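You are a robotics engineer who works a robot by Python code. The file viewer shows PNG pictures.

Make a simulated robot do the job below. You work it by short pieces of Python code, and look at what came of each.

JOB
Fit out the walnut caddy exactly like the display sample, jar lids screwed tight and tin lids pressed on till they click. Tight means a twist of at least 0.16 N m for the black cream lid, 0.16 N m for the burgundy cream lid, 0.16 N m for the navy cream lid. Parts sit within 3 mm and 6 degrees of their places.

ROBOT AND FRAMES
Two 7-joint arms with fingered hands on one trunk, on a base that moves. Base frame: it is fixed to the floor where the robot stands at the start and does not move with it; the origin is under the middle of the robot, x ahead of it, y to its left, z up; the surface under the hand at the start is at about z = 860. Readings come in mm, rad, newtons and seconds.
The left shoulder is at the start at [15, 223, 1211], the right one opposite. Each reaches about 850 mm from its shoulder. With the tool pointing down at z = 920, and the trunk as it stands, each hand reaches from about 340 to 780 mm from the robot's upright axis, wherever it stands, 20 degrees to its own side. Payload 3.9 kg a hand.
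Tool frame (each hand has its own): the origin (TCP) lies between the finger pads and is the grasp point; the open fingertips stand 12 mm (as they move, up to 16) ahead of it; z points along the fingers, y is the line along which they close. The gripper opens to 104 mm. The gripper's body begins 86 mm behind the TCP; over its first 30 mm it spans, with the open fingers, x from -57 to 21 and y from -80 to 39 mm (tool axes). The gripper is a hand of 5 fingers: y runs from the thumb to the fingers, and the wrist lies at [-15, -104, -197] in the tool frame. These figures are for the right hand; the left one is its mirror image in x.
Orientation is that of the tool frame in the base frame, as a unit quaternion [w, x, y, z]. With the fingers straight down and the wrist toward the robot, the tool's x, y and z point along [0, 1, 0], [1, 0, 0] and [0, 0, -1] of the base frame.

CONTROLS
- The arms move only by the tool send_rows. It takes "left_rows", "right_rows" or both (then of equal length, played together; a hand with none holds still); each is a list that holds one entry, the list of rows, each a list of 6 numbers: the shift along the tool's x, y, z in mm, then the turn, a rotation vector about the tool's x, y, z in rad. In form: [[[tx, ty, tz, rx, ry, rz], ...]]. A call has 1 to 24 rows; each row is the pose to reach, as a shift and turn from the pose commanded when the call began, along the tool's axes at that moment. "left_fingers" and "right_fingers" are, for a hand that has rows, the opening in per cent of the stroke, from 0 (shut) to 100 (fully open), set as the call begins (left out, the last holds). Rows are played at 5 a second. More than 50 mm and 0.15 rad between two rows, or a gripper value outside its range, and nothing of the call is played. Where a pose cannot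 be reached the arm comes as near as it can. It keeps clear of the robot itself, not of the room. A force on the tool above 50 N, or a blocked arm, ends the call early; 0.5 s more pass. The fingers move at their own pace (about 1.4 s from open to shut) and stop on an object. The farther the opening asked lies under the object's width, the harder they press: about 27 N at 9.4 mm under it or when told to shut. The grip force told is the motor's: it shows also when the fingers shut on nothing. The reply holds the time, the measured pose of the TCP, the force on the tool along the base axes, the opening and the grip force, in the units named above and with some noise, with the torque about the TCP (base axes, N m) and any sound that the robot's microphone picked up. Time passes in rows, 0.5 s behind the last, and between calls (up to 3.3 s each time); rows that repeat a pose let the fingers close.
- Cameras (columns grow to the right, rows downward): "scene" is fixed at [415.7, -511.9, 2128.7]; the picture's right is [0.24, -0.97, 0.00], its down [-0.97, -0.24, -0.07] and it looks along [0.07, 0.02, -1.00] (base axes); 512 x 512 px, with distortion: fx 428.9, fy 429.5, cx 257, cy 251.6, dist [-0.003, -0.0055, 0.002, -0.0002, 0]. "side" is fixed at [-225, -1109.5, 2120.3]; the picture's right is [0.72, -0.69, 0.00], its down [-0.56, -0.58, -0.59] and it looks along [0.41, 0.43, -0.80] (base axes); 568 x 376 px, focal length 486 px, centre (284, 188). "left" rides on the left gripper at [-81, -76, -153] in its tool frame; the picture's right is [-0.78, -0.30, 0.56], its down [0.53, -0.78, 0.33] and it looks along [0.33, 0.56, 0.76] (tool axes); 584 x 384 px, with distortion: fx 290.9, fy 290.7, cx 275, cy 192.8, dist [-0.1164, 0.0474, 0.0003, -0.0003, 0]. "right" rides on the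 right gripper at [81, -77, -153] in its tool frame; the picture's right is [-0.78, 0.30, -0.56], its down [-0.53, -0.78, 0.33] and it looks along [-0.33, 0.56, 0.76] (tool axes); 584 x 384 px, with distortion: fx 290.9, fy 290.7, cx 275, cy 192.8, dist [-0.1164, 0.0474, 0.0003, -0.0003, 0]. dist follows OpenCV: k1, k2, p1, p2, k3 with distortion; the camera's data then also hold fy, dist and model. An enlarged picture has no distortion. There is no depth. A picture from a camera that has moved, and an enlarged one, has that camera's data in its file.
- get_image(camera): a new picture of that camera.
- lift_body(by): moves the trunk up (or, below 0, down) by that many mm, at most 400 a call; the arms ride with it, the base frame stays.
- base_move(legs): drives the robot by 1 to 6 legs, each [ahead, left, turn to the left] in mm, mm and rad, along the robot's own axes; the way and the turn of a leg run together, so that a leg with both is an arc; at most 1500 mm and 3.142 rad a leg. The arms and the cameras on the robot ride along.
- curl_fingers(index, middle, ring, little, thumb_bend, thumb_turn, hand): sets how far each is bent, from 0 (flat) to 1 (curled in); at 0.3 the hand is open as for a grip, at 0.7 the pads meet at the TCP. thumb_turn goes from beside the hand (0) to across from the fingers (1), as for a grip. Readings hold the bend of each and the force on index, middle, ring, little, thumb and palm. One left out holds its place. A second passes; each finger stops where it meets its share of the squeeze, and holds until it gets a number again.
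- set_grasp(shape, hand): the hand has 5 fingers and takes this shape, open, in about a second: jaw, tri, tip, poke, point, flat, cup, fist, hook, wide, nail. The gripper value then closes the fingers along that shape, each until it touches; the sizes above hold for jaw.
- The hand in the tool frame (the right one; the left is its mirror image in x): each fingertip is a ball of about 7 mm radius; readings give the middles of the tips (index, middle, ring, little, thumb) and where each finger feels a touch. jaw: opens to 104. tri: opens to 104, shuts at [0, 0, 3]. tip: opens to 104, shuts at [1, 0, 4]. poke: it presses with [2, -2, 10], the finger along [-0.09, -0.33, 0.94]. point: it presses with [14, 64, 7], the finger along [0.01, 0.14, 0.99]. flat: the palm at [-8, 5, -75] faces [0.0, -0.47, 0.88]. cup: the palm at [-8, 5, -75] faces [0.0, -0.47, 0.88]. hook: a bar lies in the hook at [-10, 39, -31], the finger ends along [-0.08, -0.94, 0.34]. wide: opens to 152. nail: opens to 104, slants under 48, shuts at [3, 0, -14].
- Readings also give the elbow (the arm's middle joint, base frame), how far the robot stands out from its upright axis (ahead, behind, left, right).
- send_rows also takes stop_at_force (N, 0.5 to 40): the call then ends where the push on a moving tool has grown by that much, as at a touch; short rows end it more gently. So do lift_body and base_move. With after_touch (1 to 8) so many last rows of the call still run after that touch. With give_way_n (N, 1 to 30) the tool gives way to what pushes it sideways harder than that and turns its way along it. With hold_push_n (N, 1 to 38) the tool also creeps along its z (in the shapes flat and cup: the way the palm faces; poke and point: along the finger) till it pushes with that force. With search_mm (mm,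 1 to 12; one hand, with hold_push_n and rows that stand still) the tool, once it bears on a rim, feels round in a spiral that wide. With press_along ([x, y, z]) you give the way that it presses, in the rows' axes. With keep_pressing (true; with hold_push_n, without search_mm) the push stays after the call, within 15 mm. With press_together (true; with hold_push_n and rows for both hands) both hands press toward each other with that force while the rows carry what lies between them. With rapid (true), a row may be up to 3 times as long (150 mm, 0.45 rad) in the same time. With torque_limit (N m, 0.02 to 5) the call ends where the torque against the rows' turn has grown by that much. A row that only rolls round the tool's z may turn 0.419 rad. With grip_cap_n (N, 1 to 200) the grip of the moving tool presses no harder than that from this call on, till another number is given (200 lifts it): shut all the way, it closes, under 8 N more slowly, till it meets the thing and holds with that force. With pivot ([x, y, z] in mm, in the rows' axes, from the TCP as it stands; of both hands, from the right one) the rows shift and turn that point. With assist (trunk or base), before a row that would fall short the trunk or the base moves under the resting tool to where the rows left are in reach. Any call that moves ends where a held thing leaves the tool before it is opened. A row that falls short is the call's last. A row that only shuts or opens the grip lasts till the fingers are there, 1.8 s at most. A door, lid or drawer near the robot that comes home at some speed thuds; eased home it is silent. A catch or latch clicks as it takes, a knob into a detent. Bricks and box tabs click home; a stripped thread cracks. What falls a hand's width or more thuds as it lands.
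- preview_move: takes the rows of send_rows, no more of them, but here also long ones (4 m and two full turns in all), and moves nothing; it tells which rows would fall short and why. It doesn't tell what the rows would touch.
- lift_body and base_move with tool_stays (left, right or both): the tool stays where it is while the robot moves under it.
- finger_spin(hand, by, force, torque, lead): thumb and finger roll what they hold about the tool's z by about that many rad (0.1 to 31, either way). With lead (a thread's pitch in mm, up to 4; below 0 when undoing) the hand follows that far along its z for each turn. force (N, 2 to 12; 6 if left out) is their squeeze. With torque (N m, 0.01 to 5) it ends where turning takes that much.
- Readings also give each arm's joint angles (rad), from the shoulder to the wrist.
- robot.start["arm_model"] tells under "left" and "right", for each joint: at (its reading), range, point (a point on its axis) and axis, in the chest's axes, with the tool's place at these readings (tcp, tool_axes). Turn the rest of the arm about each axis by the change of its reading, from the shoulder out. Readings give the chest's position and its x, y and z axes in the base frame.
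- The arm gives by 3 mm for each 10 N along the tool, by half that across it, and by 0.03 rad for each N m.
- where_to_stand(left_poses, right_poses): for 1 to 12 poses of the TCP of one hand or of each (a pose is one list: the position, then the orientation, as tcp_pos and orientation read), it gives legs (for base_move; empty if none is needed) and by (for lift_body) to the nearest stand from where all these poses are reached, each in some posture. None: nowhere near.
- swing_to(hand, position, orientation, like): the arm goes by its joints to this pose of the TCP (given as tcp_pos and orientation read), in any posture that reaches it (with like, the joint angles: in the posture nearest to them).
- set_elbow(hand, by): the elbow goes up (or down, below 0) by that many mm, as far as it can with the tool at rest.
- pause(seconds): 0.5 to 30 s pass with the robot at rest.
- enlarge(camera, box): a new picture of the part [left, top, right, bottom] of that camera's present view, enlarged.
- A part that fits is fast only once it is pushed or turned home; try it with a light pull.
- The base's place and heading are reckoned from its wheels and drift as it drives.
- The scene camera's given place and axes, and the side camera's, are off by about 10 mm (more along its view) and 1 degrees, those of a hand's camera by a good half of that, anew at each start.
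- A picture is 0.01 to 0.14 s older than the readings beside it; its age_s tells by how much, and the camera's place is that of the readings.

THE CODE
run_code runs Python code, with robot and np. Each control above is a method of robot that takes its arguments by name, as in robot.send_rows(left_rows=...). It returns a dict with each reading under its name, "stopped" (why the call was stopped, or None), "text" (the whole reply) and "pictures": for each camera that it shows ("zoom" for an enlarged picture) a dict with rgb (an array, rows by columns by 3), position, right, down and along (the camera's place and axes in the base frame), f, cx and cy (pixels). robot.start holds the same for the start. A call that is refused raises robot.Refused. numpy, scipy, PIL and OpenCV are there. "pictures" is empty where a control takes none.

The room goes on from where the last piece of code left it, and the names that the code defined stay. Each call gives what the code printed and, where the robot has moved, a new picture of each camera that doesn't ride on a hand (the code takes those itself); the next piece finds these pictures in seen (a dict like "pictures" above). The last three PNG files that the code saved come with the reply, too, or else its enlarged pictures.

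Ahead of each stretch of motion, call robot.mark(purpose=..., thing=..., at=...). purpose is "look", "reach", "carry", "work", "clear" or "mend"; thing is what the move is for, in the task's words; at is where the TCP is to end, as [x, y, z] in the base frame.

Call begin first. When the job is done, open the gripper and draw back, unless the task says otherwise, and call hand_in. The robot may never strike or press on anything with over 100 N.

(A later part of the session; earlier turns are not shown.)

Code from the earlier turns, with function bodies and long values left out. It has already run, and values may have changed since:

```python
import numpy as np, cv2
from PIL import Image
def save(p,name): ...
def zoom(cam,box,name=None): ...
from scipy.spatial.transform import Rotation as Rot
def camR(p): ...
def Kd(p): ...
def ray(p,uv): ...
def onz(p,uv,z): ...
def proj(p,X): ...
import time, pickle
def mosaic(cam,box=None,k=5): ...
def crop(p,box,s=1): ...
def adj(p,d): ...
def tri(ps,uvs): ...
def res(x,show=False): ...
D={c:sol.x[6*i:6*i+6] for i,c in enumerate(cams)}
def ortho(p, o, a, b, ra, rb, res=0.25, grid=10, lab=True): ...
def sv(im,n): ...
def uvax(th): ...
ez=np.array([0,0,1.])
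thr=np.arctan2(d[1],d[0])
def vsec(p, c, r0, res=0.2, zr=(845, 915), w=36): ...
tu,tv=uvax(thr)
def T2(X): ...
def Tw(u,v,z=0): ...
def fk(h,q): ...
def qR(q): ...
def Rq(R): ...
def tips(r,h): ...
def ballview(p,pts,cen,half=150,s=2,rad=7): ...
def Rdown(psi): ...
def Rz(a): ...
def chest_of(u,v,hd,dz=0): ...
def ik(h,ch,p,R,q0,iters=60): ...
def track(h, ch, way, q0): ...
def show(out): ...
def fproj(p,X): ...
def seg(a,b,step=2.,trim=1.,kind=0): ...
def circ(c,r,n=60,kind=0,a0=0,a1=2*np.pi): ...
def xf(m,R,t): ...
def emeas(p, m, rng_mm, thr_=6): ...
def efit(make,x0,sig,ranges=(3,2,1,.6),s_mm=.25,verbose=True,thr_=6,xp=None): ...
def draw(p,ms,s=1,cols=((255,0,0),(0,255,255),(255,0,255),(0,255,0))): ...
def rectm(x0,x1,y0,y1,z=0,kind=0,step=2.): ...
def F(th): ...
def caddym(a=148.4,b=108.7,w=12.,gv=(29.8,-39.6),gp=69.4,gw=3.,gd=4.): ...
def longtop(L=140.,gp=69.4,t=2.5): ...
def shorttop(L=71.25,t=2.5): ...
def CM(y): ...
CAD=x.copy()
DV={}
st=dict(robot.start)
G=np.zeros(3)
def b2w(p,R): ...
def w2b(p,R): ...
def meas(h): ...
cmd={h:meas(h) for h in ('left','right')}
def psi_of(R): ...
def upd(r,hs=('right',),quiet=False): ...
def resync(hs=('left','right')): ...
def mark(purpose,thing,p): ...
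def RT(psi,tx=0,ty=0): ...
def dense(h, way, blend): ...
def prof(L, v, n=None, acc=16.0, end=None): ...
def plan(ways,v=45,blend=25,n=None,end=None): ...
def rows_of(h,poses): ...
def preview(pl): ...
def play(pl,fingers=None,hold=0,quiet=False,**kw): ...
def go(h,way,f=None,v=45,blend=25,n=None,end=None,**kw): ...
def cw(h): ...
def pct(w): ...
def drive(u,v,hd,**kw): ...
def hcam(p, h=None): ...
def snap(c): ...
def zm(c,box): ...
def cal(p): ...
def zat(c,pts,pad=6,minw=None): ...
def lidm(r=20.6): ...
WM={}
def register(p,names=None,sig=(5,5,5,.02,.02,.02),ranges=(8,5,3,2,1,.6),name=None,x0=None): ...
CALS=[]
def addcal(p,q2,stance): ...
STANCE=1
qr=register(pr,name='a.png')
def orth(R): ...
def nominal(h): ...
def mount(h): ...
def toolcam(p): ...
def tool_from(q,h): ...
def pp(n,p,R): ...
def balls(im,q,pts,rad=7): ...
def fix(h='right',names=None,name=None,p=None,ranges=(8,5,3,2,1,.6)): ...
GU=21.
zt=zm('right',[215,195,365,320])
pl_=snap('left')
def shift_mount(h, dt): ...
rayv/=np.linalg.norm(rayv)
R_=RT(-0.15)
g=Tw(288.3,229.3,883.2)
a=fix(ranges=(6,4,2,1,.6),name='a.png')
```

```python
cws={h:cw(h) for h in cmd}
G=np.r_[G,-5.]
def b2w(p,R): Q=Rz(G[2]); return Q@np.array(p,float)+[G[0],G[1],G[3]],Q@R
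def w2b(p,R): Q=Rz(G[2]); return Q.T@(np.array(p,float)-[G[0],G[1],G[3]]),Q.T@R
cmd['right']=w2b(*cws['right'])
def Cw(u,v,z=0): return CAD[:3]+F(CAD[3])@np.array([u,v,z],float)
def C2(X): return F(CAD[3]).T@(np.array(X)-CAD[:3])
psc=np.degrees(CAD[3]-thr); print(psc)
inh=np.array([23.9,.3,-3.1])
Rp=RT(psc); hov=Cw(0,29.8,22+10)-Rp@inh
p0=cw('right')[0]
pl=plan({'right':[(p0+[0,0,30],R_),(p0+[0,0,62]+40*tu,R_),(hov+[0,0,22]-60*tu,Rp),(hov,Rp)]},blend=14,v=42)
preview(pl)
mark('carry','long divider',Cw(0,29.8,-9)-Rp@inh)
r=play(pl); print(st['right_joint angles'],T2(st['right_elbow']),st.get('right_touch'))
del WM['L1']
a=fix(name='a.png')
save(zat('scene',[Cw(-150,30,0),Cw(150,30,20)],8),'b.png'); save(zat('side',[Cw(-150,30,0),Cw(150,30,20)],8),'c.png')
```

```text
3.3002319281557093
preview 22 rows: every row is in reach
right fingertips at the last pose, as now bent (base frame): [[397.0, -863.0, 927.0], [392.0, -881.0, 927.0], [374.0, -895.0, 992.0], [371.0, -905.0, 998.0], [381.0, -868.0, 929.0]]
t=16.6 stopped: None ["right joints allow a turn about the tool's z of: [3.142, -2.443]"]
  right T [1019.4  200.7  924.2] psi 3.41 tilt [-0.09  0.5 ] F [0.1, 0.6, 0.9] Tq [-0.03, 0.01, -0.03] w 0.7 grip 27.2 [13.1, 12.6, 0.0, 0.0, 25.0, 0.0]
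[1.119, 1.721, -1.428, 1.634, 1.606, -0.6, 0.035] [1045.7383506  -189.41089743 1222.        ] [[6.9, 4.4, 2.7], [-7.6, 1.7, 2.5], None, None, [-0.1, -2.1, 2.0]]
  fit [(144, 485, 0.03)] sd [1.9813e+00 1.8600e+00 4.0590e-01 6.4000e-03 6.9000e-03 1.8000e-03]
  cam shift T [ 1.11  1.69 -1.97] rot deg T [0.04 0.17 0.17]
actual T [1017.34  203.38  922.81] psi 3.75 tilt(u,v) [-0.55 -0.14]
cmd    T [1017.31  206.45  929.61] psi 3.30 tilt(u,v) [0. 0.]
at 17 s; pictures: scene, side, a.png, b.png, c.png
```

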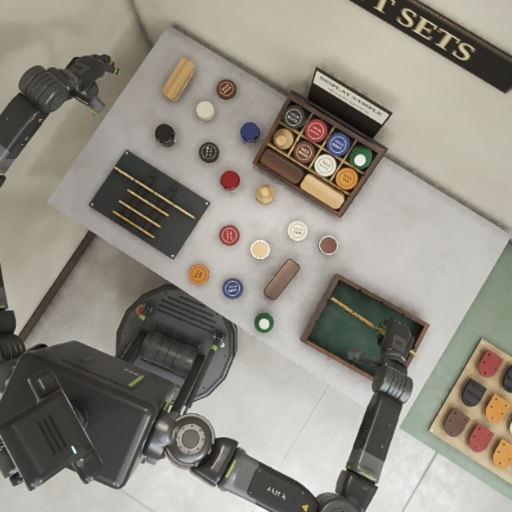

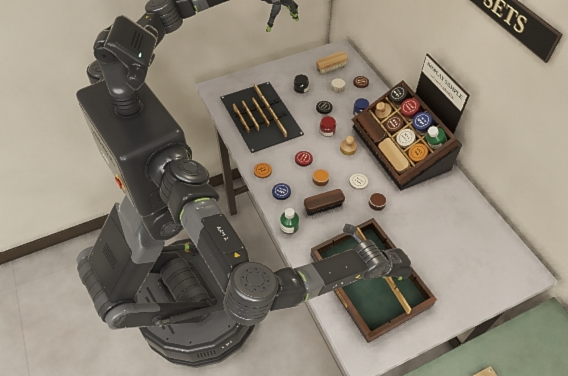

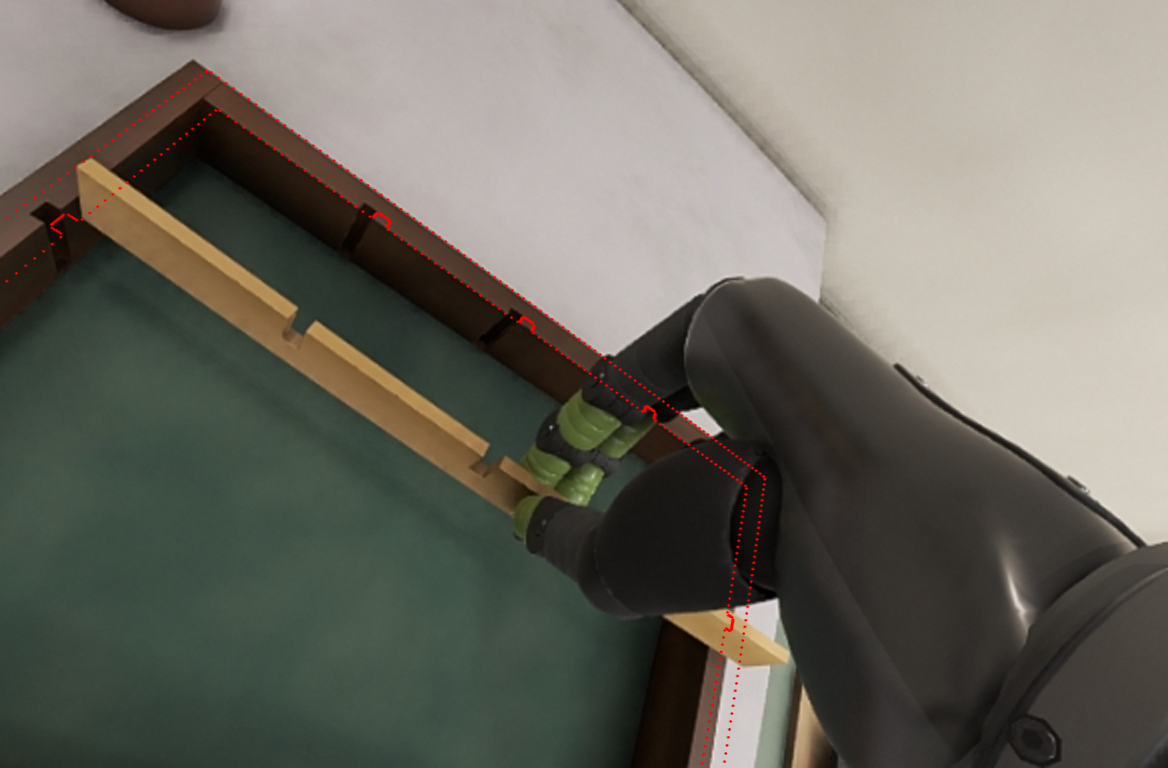

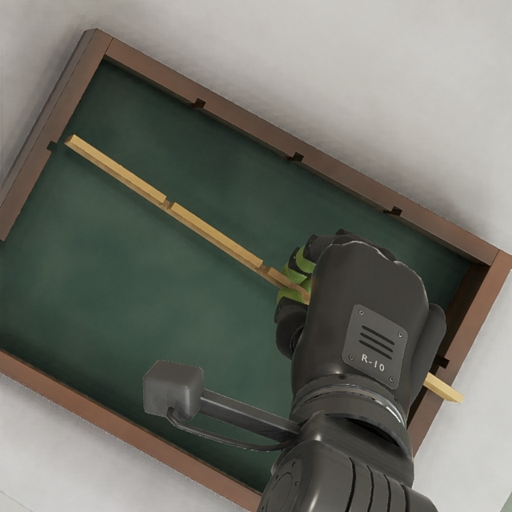

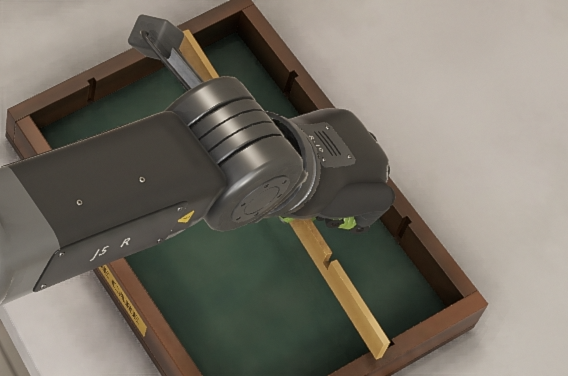

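```python
lib3=r'''
DH=22.
def profile(kind):
    if kind=='L':
        L=140.2; pts=[(-L,0)]
        for c in (-69.45,0,69.45): pts+=[(c-3,0),(c-3,-DH/2),(c+3,-DH/2),(c+3,0)]
        return pts+[(L,0),(L,-DH),(-L,-DH)]
    L=71.3; c=L-2.5-69.45   # lap end at +x
    return [(-L,0),(L,0),(L,-DH/2),(L-5.5,-DH/2),(L-5.5,-DH),(c+3,-DH),(c+3,-DH/2),(c-3,-DH/2),(c-3,-DH),(-L,-DH)]
def divmodel(kind,campos,t=2.5,step=1.5):
    pts=np.array(profile(kind),float); n=len(pts); c=np.array(campos); s=1 if c[1]>0 else -1; out=[]; fr=[]
    for i in range(n):
        a,b=pts[i],pts[(i+1)%n]; d=b-a; nn=np.array([-d[1],d[0]]); nn/=np.linalg.norm(nn); v=c-np.array([(a[0]+b[0])/2,0,(a[1]+b[1])/2]); v/=np.linalg.norm(v)
        f=nn@v[[0,2]]; fr.append(f>0); Ln=np.linalg.norm(d); stp=step if Ln>30 else .6
        inner=Ln<12 and abs(a[0]+b[0])/2<pts[:,0].max()-8
        wide=abs(v[1])>.12
        if wide or f>0: out.append(seg((a[0],s*t,a[1]),(b[0],s*t,b[1]),stp,.8)) if (wide or abs(d[1])<1e-6) and (Ln>30 or not inner or wide) else None
        if f>0.1 and not inner: out.append(seg((a[0],-s*t,a[1]),(b[0],-s*t,b[1]),stp,.8))
    for i in range(n):
        if (fr[i] or fr[i-1]) and (pts[i][1]==0 or abs(pts[i][0])>pts[:,0].max()-1): out.append(seg((pts[i][0],-t,pts[i][1]),(pts[i][0],t,pts[i][1]),.4,.7))
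    return np.vstack(out)
def gradim(p,sg):
    im=np.log(p['rgb'].astype(np.float32)+25); im=cv2.GaussianBlur(im,(0,0),sg)
    return cv2.Sobel(im,cv2.CV_32F,1,0,ksize=3)/8*sg*2.5,cv2.Sobel(im,cv2.CV_32F,0,1,ksize=3)/8*sg*2.5
def escore(p,g,m,cap=.35):
    uv=fproj(p,m[:,:3]); t=fproj(p,m[:,:3]+m[:,3:6]*.5)-uv; t/=np.linalg.norm(t,axis=1)[:,None]+1e-9; H,W=p['rgb'].shape[:2]
    ok=(uv[:,0]>0)&(uv[:,0]<W-1)&(uv[:,1]>0)&(uv[:,1]<H-1); x=uv[:,0].clip(0,W-1).round().astype(int); y=uv[:,1].clip(0,H-1).round().astype(int)
    gn=g[0][y,x]*t[:,1:2]-g[1][y,x]*t[:,0:1]; gt=g[0][y,x]*t[:,0:1]+g[1][y,x]*t[:,1:2]
    a=np.linalg.norm(gn,axis=1)-1.5*np.linalg.norm(gt,axis=1); gl=gn.sum(1); a=np.where(((m[:,6]==2)&(gl<0))|((m[:,6]==3)&(gl>0)),0,a)
    return (np.clip(a,0,cap)*ok).sum()
def coarse(make,x0,sig,n=500,rounds=4,blur=(2.5,1.8,1.2,.8),seed=0):
    rs=np.random.RandomState(seed); x0=np.array(x0,float); sig=np.array(sig,float); pop=np.vstack([x0,x0+rs.randn(n,len(x0))*sig])
    for k in range(rounds):
        gs=[gradim(p,max(1,blur[k]*p['f']/np.median((m[:,:3]-p['position'])@np.array(p['along'])))) for p,m in make(x0)]
        s=np.array([sum(escore(p,g,m) for (p,m),g in zip(make(x),gs))*np.exp(-.01*np.sum(((x-x0)/np.maximum(sig,1e-9))**2)) for x in pop]); top=pop[np.argsort(-s)[:8]]
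        pop=np.vstack([top,np.repeat(top,n//12,0)+rs.randn(8*(n//12),len(x0))*sig*.35*.55**k])
    return top[0]
def register(p,names=None,sig=(5,5,5,.02,.02,.02),ranges=(2,1.4,1,.6),name=None,search=5.,verbose=True):
    q=cal(p); m=np.vstack([WM[n] for n in (names or WM)]); uv=fproj(q,m[:,:3]); H,W=q['rgb'].shape[:2]
    m=m[(uv[:,0]>-20)&(uv[:,0]<W+20)&(uv[:,1]>-20)&(uv[:,1]<H+20)&((m[:,:3]-q['position'])@q['along']>40)]
    x=np.zeros(6)
    if search: x[:3]=coarse(lambda y:[(dict(q,position=q['position']+y@camR(q)),m[::2])],np.zeros(3),[search]*3)
    x=efit(lambda x:[(adj(q,x),m)],x,sig,ranges,xp=np.zeros(6),verbose=verbose); q2=adj(q,x); dR=camR(q2).T@camR(q)
    if verbose: print('  cam shift T',(np.array([tu,tv,ez])@(q2['position']-q['position'])).round(2),'rot deg T',np.degrees(np.array([tu,tv,ez])@Rot.from_matrix(dR).as_rotvec()).round(2))
    if name: sv(draw(q2,[m],2),name)
    return q2
def likecam(p,q): return dict(p,position=q['position'],right=q['right'],down=q['down'],along=q['along'])
def divfit(kind,pics,t0,R0,search=None,ranges=(1.5,1,.7,.5),sig=(3,3,3,.05,.05,.05)):
    ms=[divmodel(kind,R0.T@(p['position']-t0)) for p in pics]
    def pose(x): return t0+R0@x[:3],R0@Rot.from_rotvec(x[3:]).as_matrix()
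    def mk(x,k=1): t,R=pose(x); return [(p,xf(m[::k],R,t)) for p,m in zip(pics,ms)]
    x=np.zeros(6)
    if search is not None: x=coarse(lambda x:mk(x,3),x,search,n=900)
    x=efit(mk,x,sig,ranges); return pose(x),mk(x)
def divrep(kind,t,R):
    L=140.2 if kind=='L' else 71.3
    print('  bottom ends (caddy u,v,z):',C2(t+R@[-L,0,-DH]).round(2),C2(t+R@[L,0,-DH]).round(2),'top centre',C2(t).round(2),'rot(uvz) deg',np.degrees(Rot.from_matrix(F(CAD[3]).T@R).as_rotvec()).round(2),'lean %.2f'%np.degrees(R[2,1]))
'''
exec(lib3); open('lib3.py','w').write(lib3)
CALS.pop()
cm0=w2b(Tw(1017.31,206.45,929.61),RT(psc)); cmd['right']=cm0
t0=time.time()
pr=snap('right'); qr=register(pr,name='a.png'); a=tool_from(qr,'right'); pp('actual',*a); print(time.time()-t0)
zs=cal(zat('scene',[Cw(-150,30,0),Cw(150,30,20)],8)); zd=cal(zat('side',[Cw(-150,30,0),Cw(150,30,20)],8))
t_=a[0]+a[1]@inh
(dt,dR),ms=divfit('L',[zs,zd,qr],t_,F(CAD[3]-.06),search=[1.5,2,1.5,.03,.015,.03]); divrep('L',dt,dR); print(time.time()-t0)
sv(draw(qr,[ms[2][1],WM['caddy']],2),'a.png'); sv(draw(zs,[ms[0][1],WM['caddy']],2),'b.png'); sv(draw(zd,[ms[1][1],WM['caddy']],2),'c.png')
```

```text
fit [(269, 485, 0.05)] sd [1.1049 0.4783 0.3517 0.0017 0.0045 0.0015]
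  cam shift T [ 5.16  1.37 -1.07] rot deg T [ 0.02 -0.18 -0.15]
actual T [1022.81  202.58  924.14] psi 3.43 tilt(u,v) [-0.2  -0.16]
3.0993459224700928
  fit [(306, 473, 0.08), (428, 849, 0.19), (534, 804, 0.05)] sd [0.0455 0.0387 0.0979 0.0022 0.001  0.0004]
  bottom ends (caddy u,v,z): [-132.33   37.76   -2.45] [146.46  11.68  12.39] top centre [ 6.05 26.35 26.89] rot(uvz) deg [-4.13 -2.84 -5.45] lean -3.98
12.730394124984741
at 17 s; pictures: a.png, b.png, c.png
```

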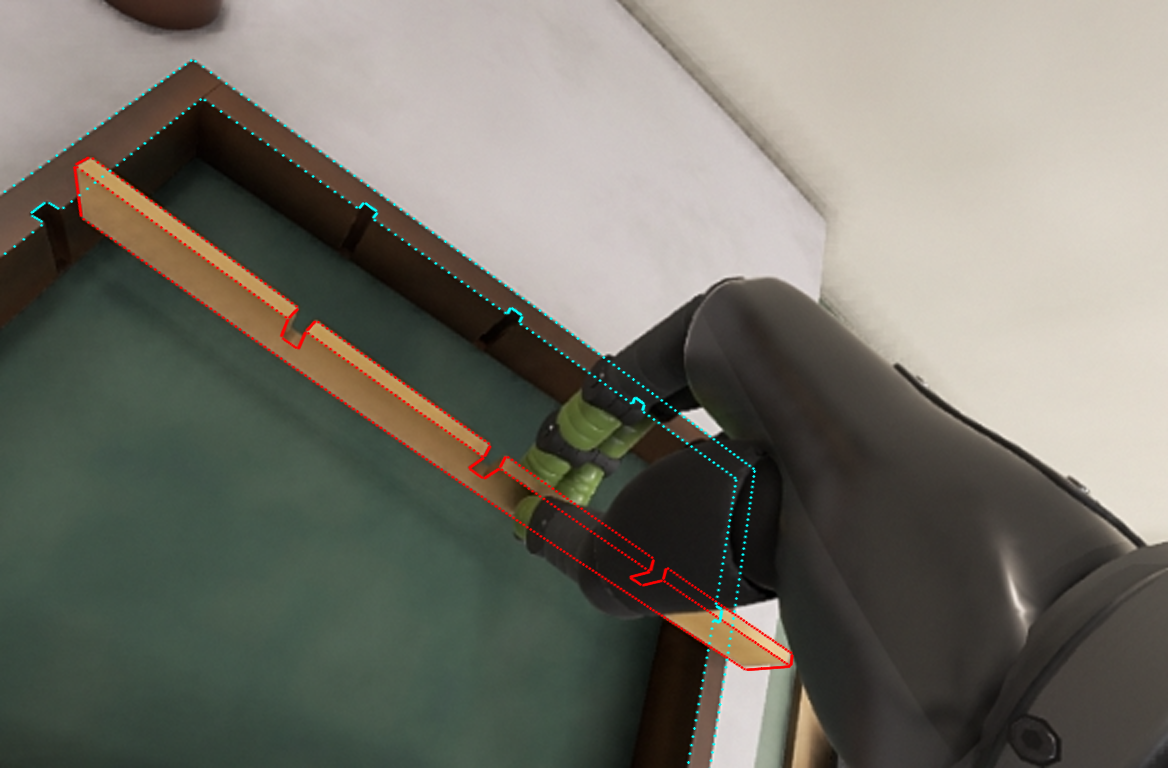

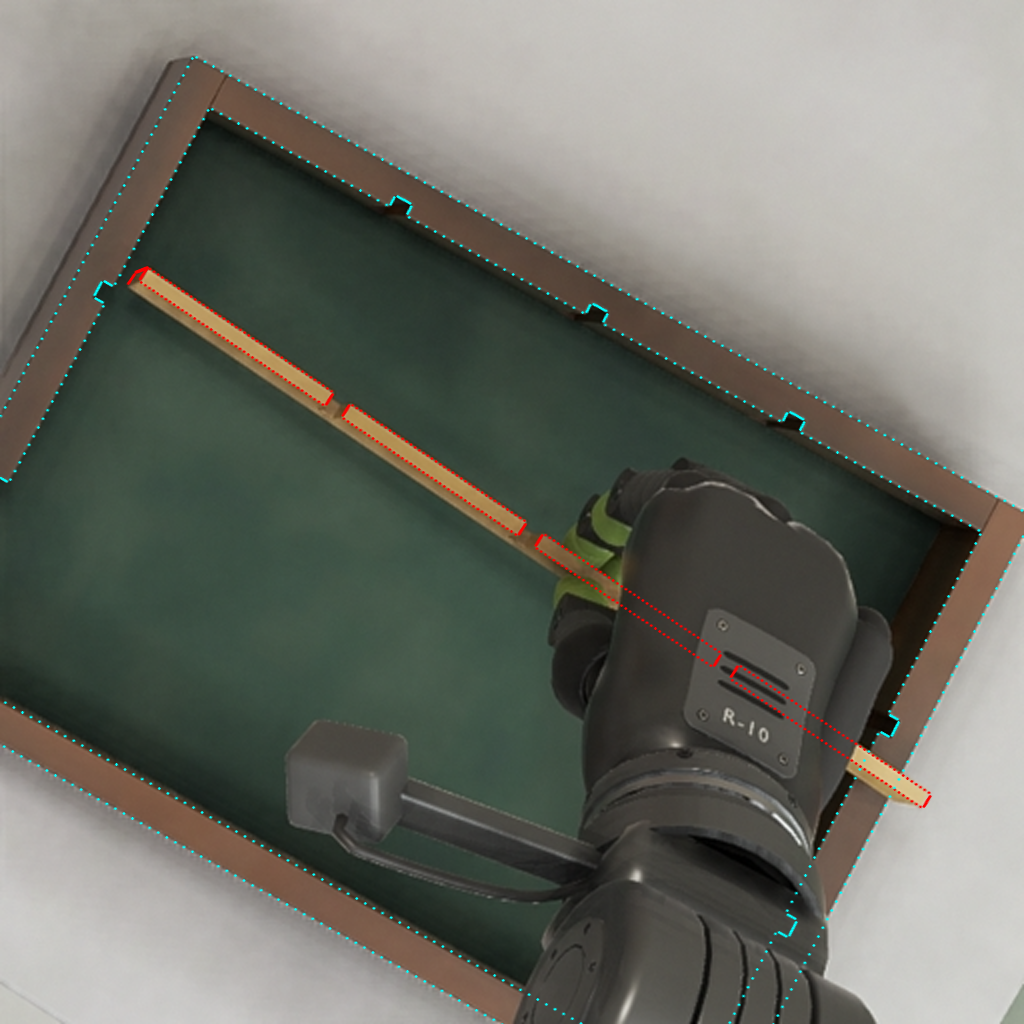

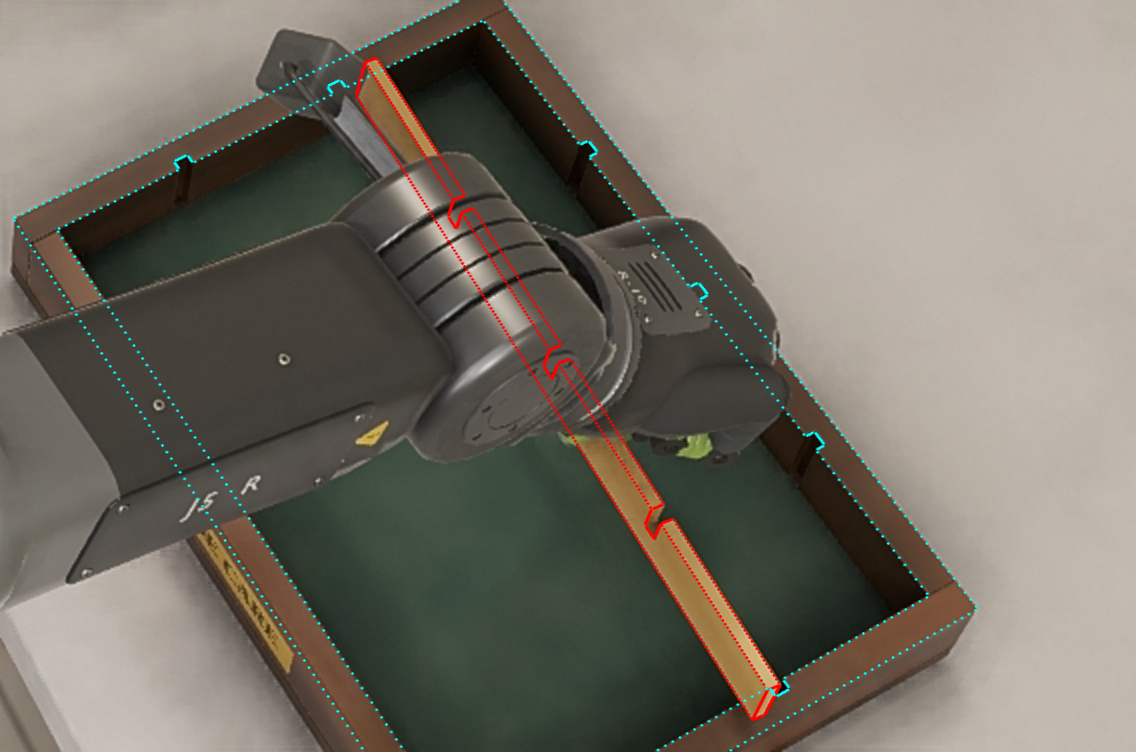

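```python
cmd['right']=w2b(*a)
def rel(h,t,R,t2,R2):
    # tool pose that takes a held thing from (t,R) to (t2,R2)
    p,Q=cw(h); dR=R2@R.T; return t2+dR@(p-t),dR@Q
def divpose(u,v,zb,pitch=0,yaw=0):
    R=F(CAD[3])@Rot.from_rotvec([0,0,np.radians(yaw)]).as_matrix()@Rot.from_rotvec([0,np.radians(pitch),0]).as_matrix(); return Cw(u,v,zb)+R@[0,0,DH],R
def look(kind,t,R,pts,search=None,pics=True):
    global a,qr
    pr=snap('right'); qr=register(pr,names=NAMES,search=3,verbose=False); a=tool_from(qr,'right')
    zs=cal(zat('scene',pts,8)); zd=cal(zat('side',pts,8))
    (t2,R2),ms=divfit(kind,[zs,zd,qr],t,R,search=search or [.8,.8,.8,.015,.006,.006]); divrep(kind,t2,R2); pp('  actual',*a); pp('  cmd   ',*cw('right'))
    print('  in hand',(a[1].T@(t2-a[0])).round(2),np.degrees(Rot.from_matrix(a[1].T@R2@np.diag([-1,1,-1.])).as_rotvec()).round(2))
    if pics: sv(draw(qr,[ms[2][1],WM['caddy']],2),'a.png')
    return t2,R2,(zs,zd,qr),ms
NAMES=['caddy','browntin']
tg=divpose(0,29.8,3.0,pitch=-0.4)
w=rel('right',dt,dR,*tg); c0=cw('right')
mid=(c0[0]*.75+w[0]*.25+[0,0,4],(Rot.from_matrix(c0[1])*Rot.from_rotvec(.3*Rot.from_matrix(c0[1].T@w[1]).as_rotvec())).as_matrix())
go('right',[mid,w],n=5,blend=5,hold=1)
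PTS=[Cw(-150,30,0),Cw(150,30,20)]
dt,dR,pics,ms=look('L',*tg,PTS)
```

```text
t=17.9 stopped: None ["right joints allow a turn about the tool's z of: [0.0, -2.443]"]
  right T [1012.1  206.7  923.1] psi 8.46 tilt [4.32 1.96] F [-0.3, -0.5, -0.8] Tq [-0.01, 0.01, 0.0] w 0.7 grip 27.3 [13.1, 13.2, 0.1, 0.0, 25.5, 0.0]
  fit [(319, 473, 0.13), (506, 849, 0.21), (530, 804, 0.06)] sd [0.0439 0.0397 0.0861 0.0021 0.0009 0.0004]
  bottom ends (caddy u,v,z): [-140.52   29.93    3.87] [139.87  31.99   3.98] top centre [-0.33 31.06 25.93] rot(uvz) deg [-0.28 -0.02  0.42] lean -0.28
  actual T [1015.73  208.95  922.89] psi 8.47 tilt(u,v) [-2.92  3.62]
  cmd    T [1016.09  208.13  921.29] psi 8.82 tilt(u,v) [-3.04  3.65]
  in hand [22.93  1.3  -2.72] [ 4.2  -2.53  4.84]
at 18 s; pictures: scene, side, a.png
```

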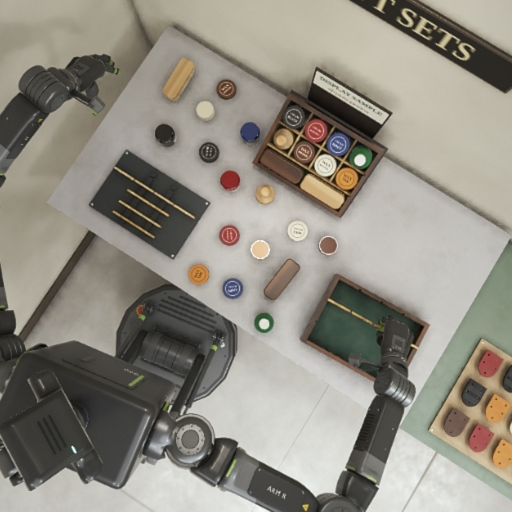

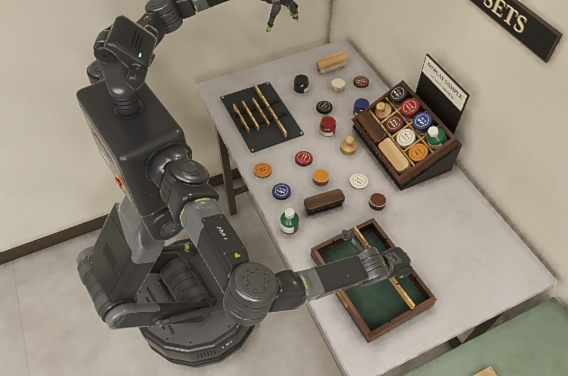

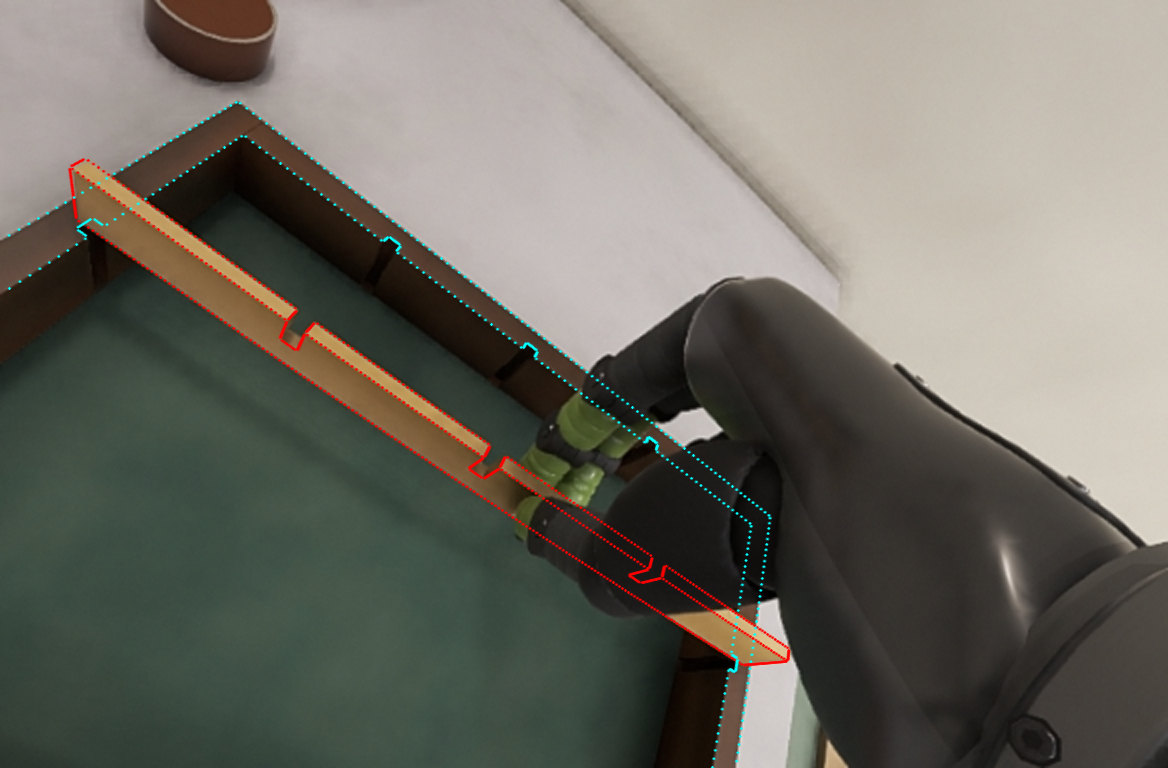

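```python
cmd['right']=w2b(*a)
mark('work','long divider',Cw(24,29.8,-12))
tg1=divpose(0,29.8,2.2,pitch=-0.3); tg=divpose(0,29.8,-0.4,pitch=-0.9)
w1=rel('right',dt,dR,*tg1); w=rel('right',dt,dR,*tg)
play({'right':[w2b(*w1),w2b(*w1),w2b(*w)]},hold=1)
dt,dR,pics,ms=look('L',*tg,PTS)
```

```text
t=19.0 stopped: None ["right joints allow a turn about the tool's z of: [0.0, 0.0]"]
  right T [1011.9  205.9  918.5] psi 8.24 tilt [4.31 0.9 ] F [0.0, 0.8, 0.4] Tq [0.04, 0.01, -0.02] w 0.9 grip 26.9 [13.2, 12.5, 0.0, 0.0, 25.4, 0.1]
  fit [(264, 473, 0.09), (493, 849, 0.14), (499, 804, 0.07)] sd [0.0565 0.0404 0.0911 0.0021 0.0009 0.0004]
  bottom ends (caddy u,v,z): [-139.91   29.35   -2.09] [140.46  30.22   1.98] top centre [-0.05 29.85 21.94] rot(uvz) deg [-0.19 -0.83  0.18] lean -0.19
  actual T [1015.41  208.01  918.47] psi 8.19 tilt(u,v) [-2.09  3.89]
  cmd    T [1015.86  207.54  918.92] psi 8.12 tilt(u,v) [-2.03  3.97]
  in hand [22.28  0.87 -3.55] [ 4.31 -2.5   4.73]
at 19 s; pictures: scene, side, a.png
```

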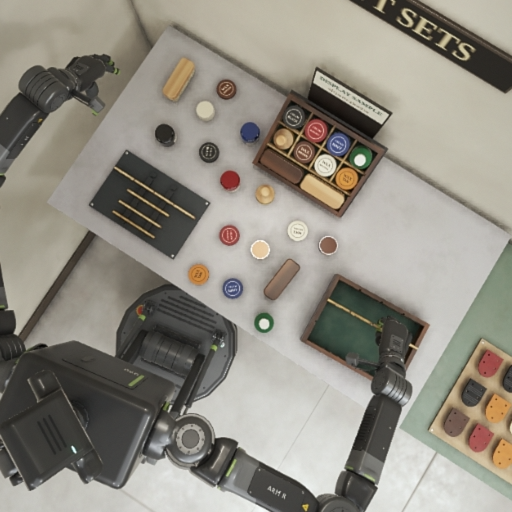

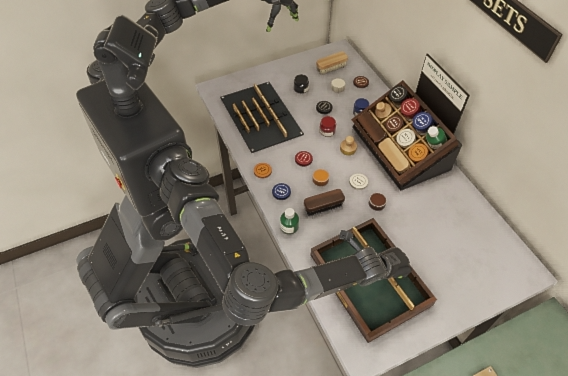

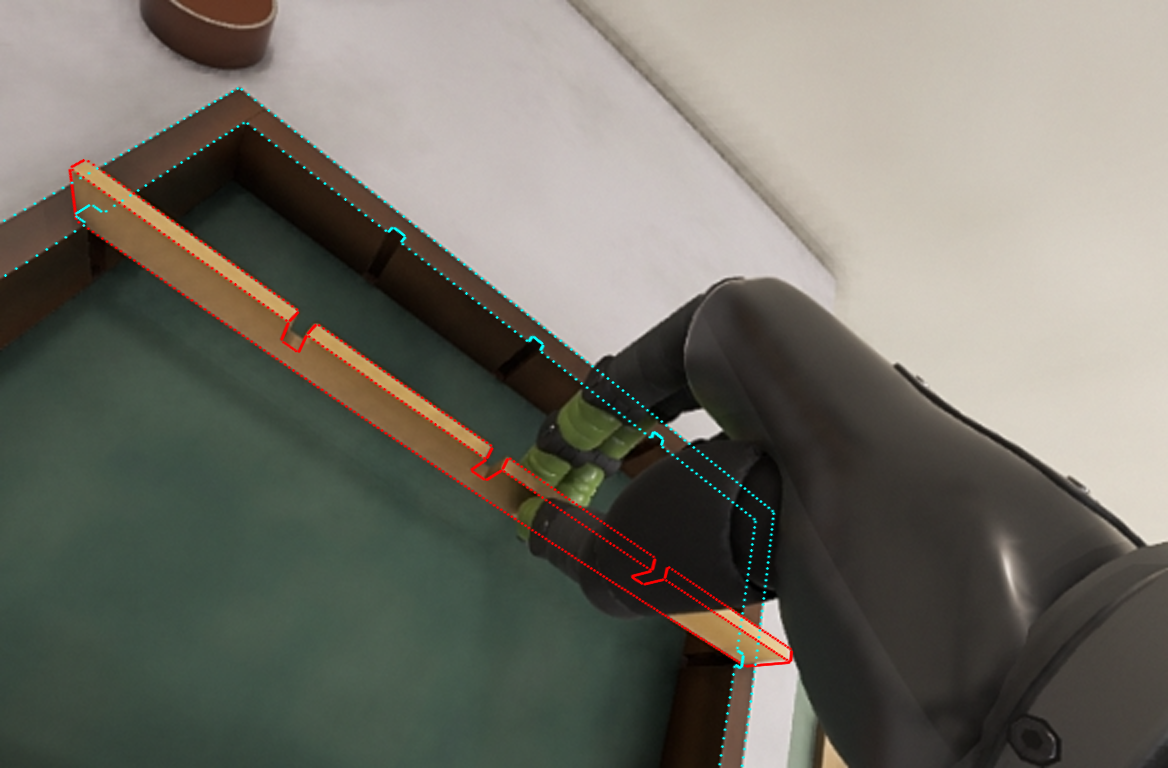

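```python
cmd['right']=w2b(*a)
tg1=divpose(-0.2,29.7,-1.0,pitch=-0.7); tg=divpose(-0.2,29.7,-5,pitch=0)
w1=rel('right',dt,dR,*tg1); w=rel('right',dt,dR,*tg)
go('right',[w1,w],n=4,blend=0)
dt,dR,pics,ms=look('L',*tg,PTS,search=[.8,.8,1.5,.015,.012,.006])
```

```text
t=19.9 stopped: None ["right joints allow a turn about the tool's z of: [0.0, 0.0]"]
  right T [1012.1  204.5  912.3] psi 8.10 tilt [4.89 1.82] F [0.6, 0.4, 0.1] Tq [-0.01, 0.01, 0.03] w 1.0 grip 26.8 [13.2, 12.1, 0.1, 0.0, 25.3, 0.0]
  fit [(323, 473, 0.11), (521, 849, 0.23), (528, 804, 0.06)] sd [0.0426 0.037  0.0798 0.0022 0.0009 0.0004]
  bottom ends (caddy u,v,z): [-140.52   29.7    -5.14] [139.88  30.11  -4.42] top centre [-0.38 29.88 17.22] rot(uvz) deg [ 0.08 -0.15  0.08] lean 0.08
  actual T [1015.02  207.51  914.26] psi 7.98 tilt(u,v) [-2.9   4.29]
  cmd    T [1015.21  207.8   913.21] psi 7.95 tilt(u,v) [-2.91  4.04]
  in hand [22.18  1.28 -2.7 ] [ 4.49 -2.61  4.68]
at 20 s; pictures: scene, side, a.png
```

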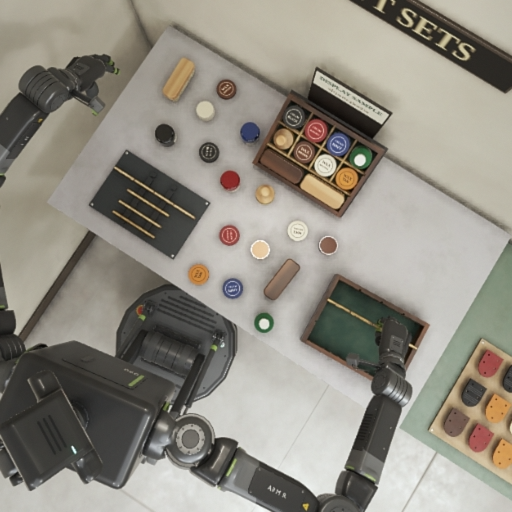

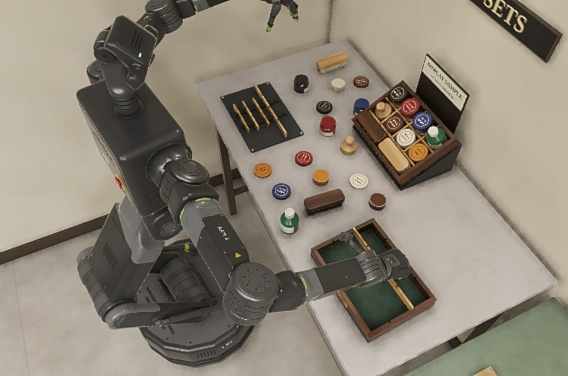

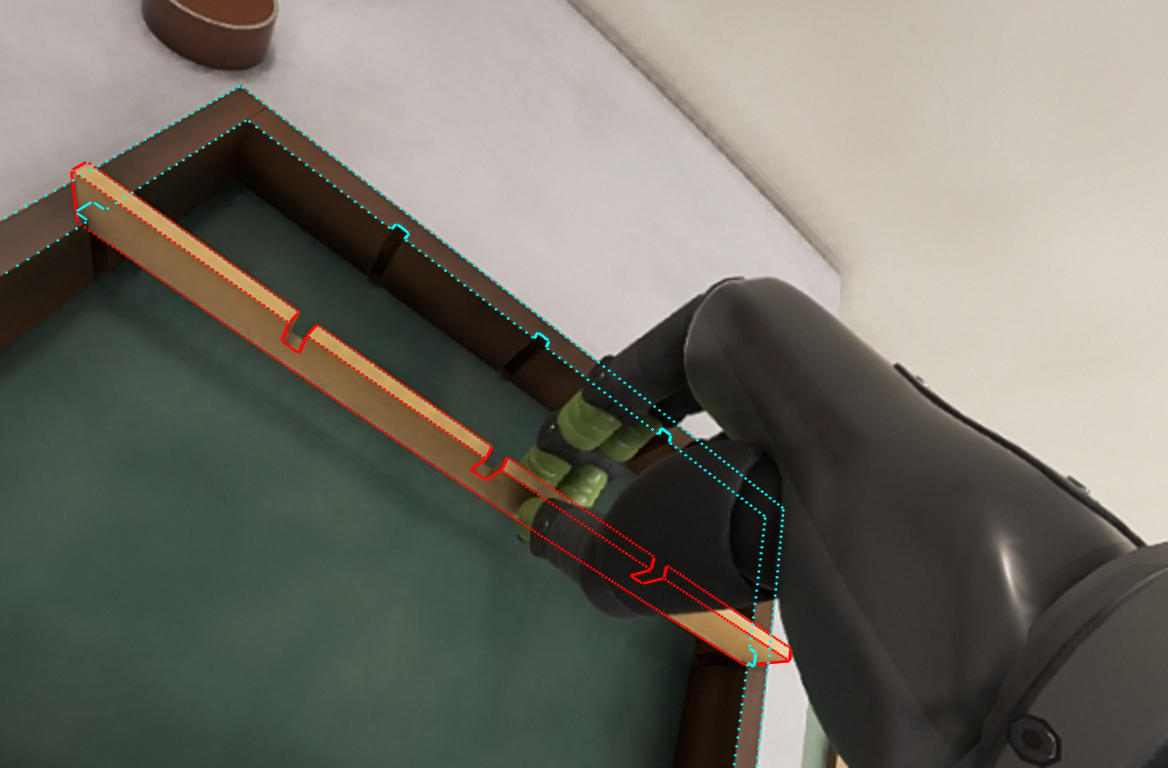

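```python
cmd['right']=w2b(*a)
tg=divpose(0,29.8,-33.5,pitch=0); w=rel('right',dt,dR,*tg)
r=go('right',[w],n=8,blend=0,stop_at_force=4)
print(st['right_fingertips'],st.get('right_touch'))
dt,dR,pics,ms=look('L',*divpose(0,29.8,-31),PTS,search=[.5,.5,1.5,.015,.006,.003])
```

```text
t=22.4 stopped: stopped in row 8 (right hand): the force on the tool changed by as much as was asked; the commanded pose now lies on the row's line, as far along as the tool got ["right joints allow a turn about the tool's z of: [0.0, 0.0]", "stopped in row 8 (right hand): the force on the tool changed by as much as was asked; the commanded pose now lies on the row's line, as far along as the tool got"]
  right T [1011.6  204.5  887. ] psi 8.10 tilt [5.05 1.8 ] F [1.3, 0.3, 1.6] Tq [-0.03, -0.01, 0.0] w 1.4 grip 27.1 [13.7, 13.9, 0.1, 0.0, 26.9, 0.0]
[[4.9, 6.7, 4.1], [-9.2, 5.8, 3.3], [-24.9, -4.4, -64.9], [-36.7, -5.7, -70.9], [-2.4, -7.1, 1.6]] [[5.0, 2.2, 3.5], [-8.9, 2.4, 2.8], None, None, [-2.2, -1.6, 3.0]]
  fit [(275, 473, 0.17), (461, 849, 0.14), (491, 804, 0.05)] sd [0.0494 0.0416 0.0848 0.0021 0.0009 0.0005]
  bottom ends (caddy u,v,z): [-140.82   29.48  -31.66] [139.58  30.47 -32.19] top centre [-0.57 29.79 -9.93] rot(uvz) deg [0.48 0.11 0.2 ] lean 0.48
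  actual T [1014.74  207.64  886.74] psi 8.07 tilt(u,v) [-3.01  4.2 ]
  cmd    T [1011.55  204.48  887.  ] psi 8.10 tilt(u,v) [-3.34  4.19]
  in hand [22.14  1.11 -3.04] [ 4.01 -2.48  4.66]
at 22 s; pictures: scene, side, a.png
```

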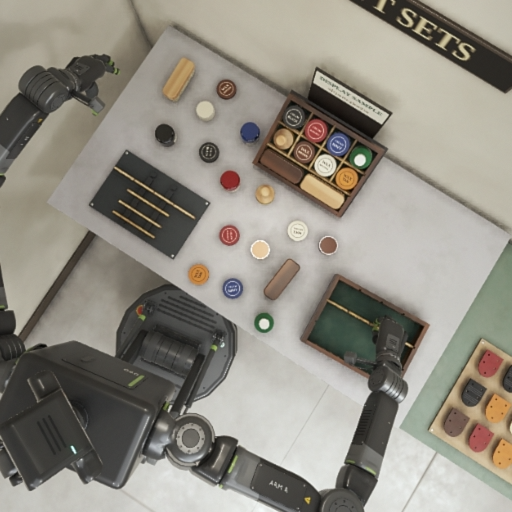

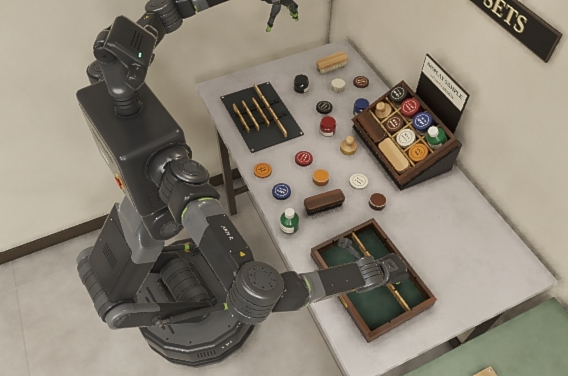

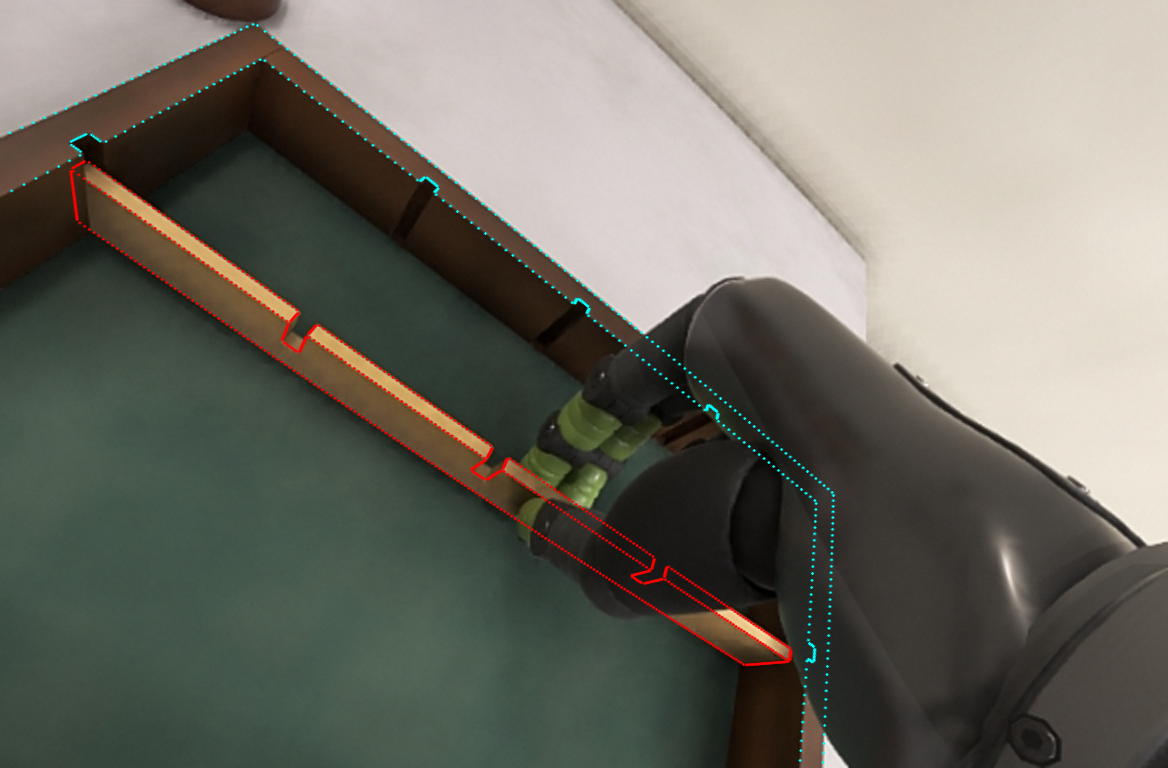

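```python
cmd['right']=w2b(*a)
PL={'L1':(dt,dR)}
WM['cL1']=xf(longtop(),dR,dt); NAMES=['caddy','browntin','cL1']
ERR=5.5*tu-3.9*tv-5.5*ez   # how far the tool lands from its aim after rack -> caddy
def release(h,f,rows=2):
    return play({h:[cmd[h]]},{h:f},hold=rows-1,quiet=True)
def leave_then(h,f,way,wait=2,**kw):
    pl=plan({h:way},**kw); pl[h]=[cmd[h]]*wait+pl[h]; return pl
g=DV['L2'][:3]+22*tu; g[2]=883.3
p0,R0=cw('right')
pl=leave_then('right',15,[(p0+[0,0,42],R0),(p0+[0,0,62]-50*tu,R0),(g+ERR+[0,0,55]+70*tu,R_),(g+ERR+[0,0,24],R_)],blend=14,v=46)
print(len(pl['right']))
mark('reach','second long divider',g)
r=play(pl,{'right':15}); print(st['right_fingertips'])
a=fix(name='a.png',ranges=(2,1.4,1,.6)) if False else None
def fix(h='right',names=None,name=None,search=5,set_=True):
    p=snap(h); q=register(p,names,name=name,search=search); addcal(p,q,STANCE); a=tool_from(q,h); pp('actual',*a); pp('cmd   ',*cw(h))
    if set_: cmd[h]=w2b(*a)
    return a
a=fix(name='a.png')
```

```text
22
t=28.9 stopped: None ["right joints allow a turn about the tool's z of: [0.698, -2.443]"]
  right T [289.9 187.2 904.3] psi -0.19 tilt [0.12 0.23] F [0.3, -0.2, 0.3] Tq [0.0, 0.0, -0.01] w 15.1 grip 0.0 [0.1, 0.1, 0.0, 0.1, 0.0, 0.1]
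[[8.5, 15.2, 5.1], [-9.1, 13.9, 3.7], [-25.0, -7.1, -54.5], [-35.6, -9.0, -61.7], [-0.2, -15.4, 2.8]]
  fit [(697, 1499, 0.1)] sd [0.1722 0.1351 0.1043 0.0004 0.0005 0.0004]
  cam shift T [-1.74  5.14 -1.72] rot deg T [ 0.17 -0.24 -0.05]
actual T [288.24 192.67 904.89] psi -0.22 tilt(u,v) [-0.01  0.18]
cmd    T [292.61 189.59 901.8 ] psi -0.15 tilt(u,v) [0. 0.]
at 29 s; pictures: scene, side, a.png
```

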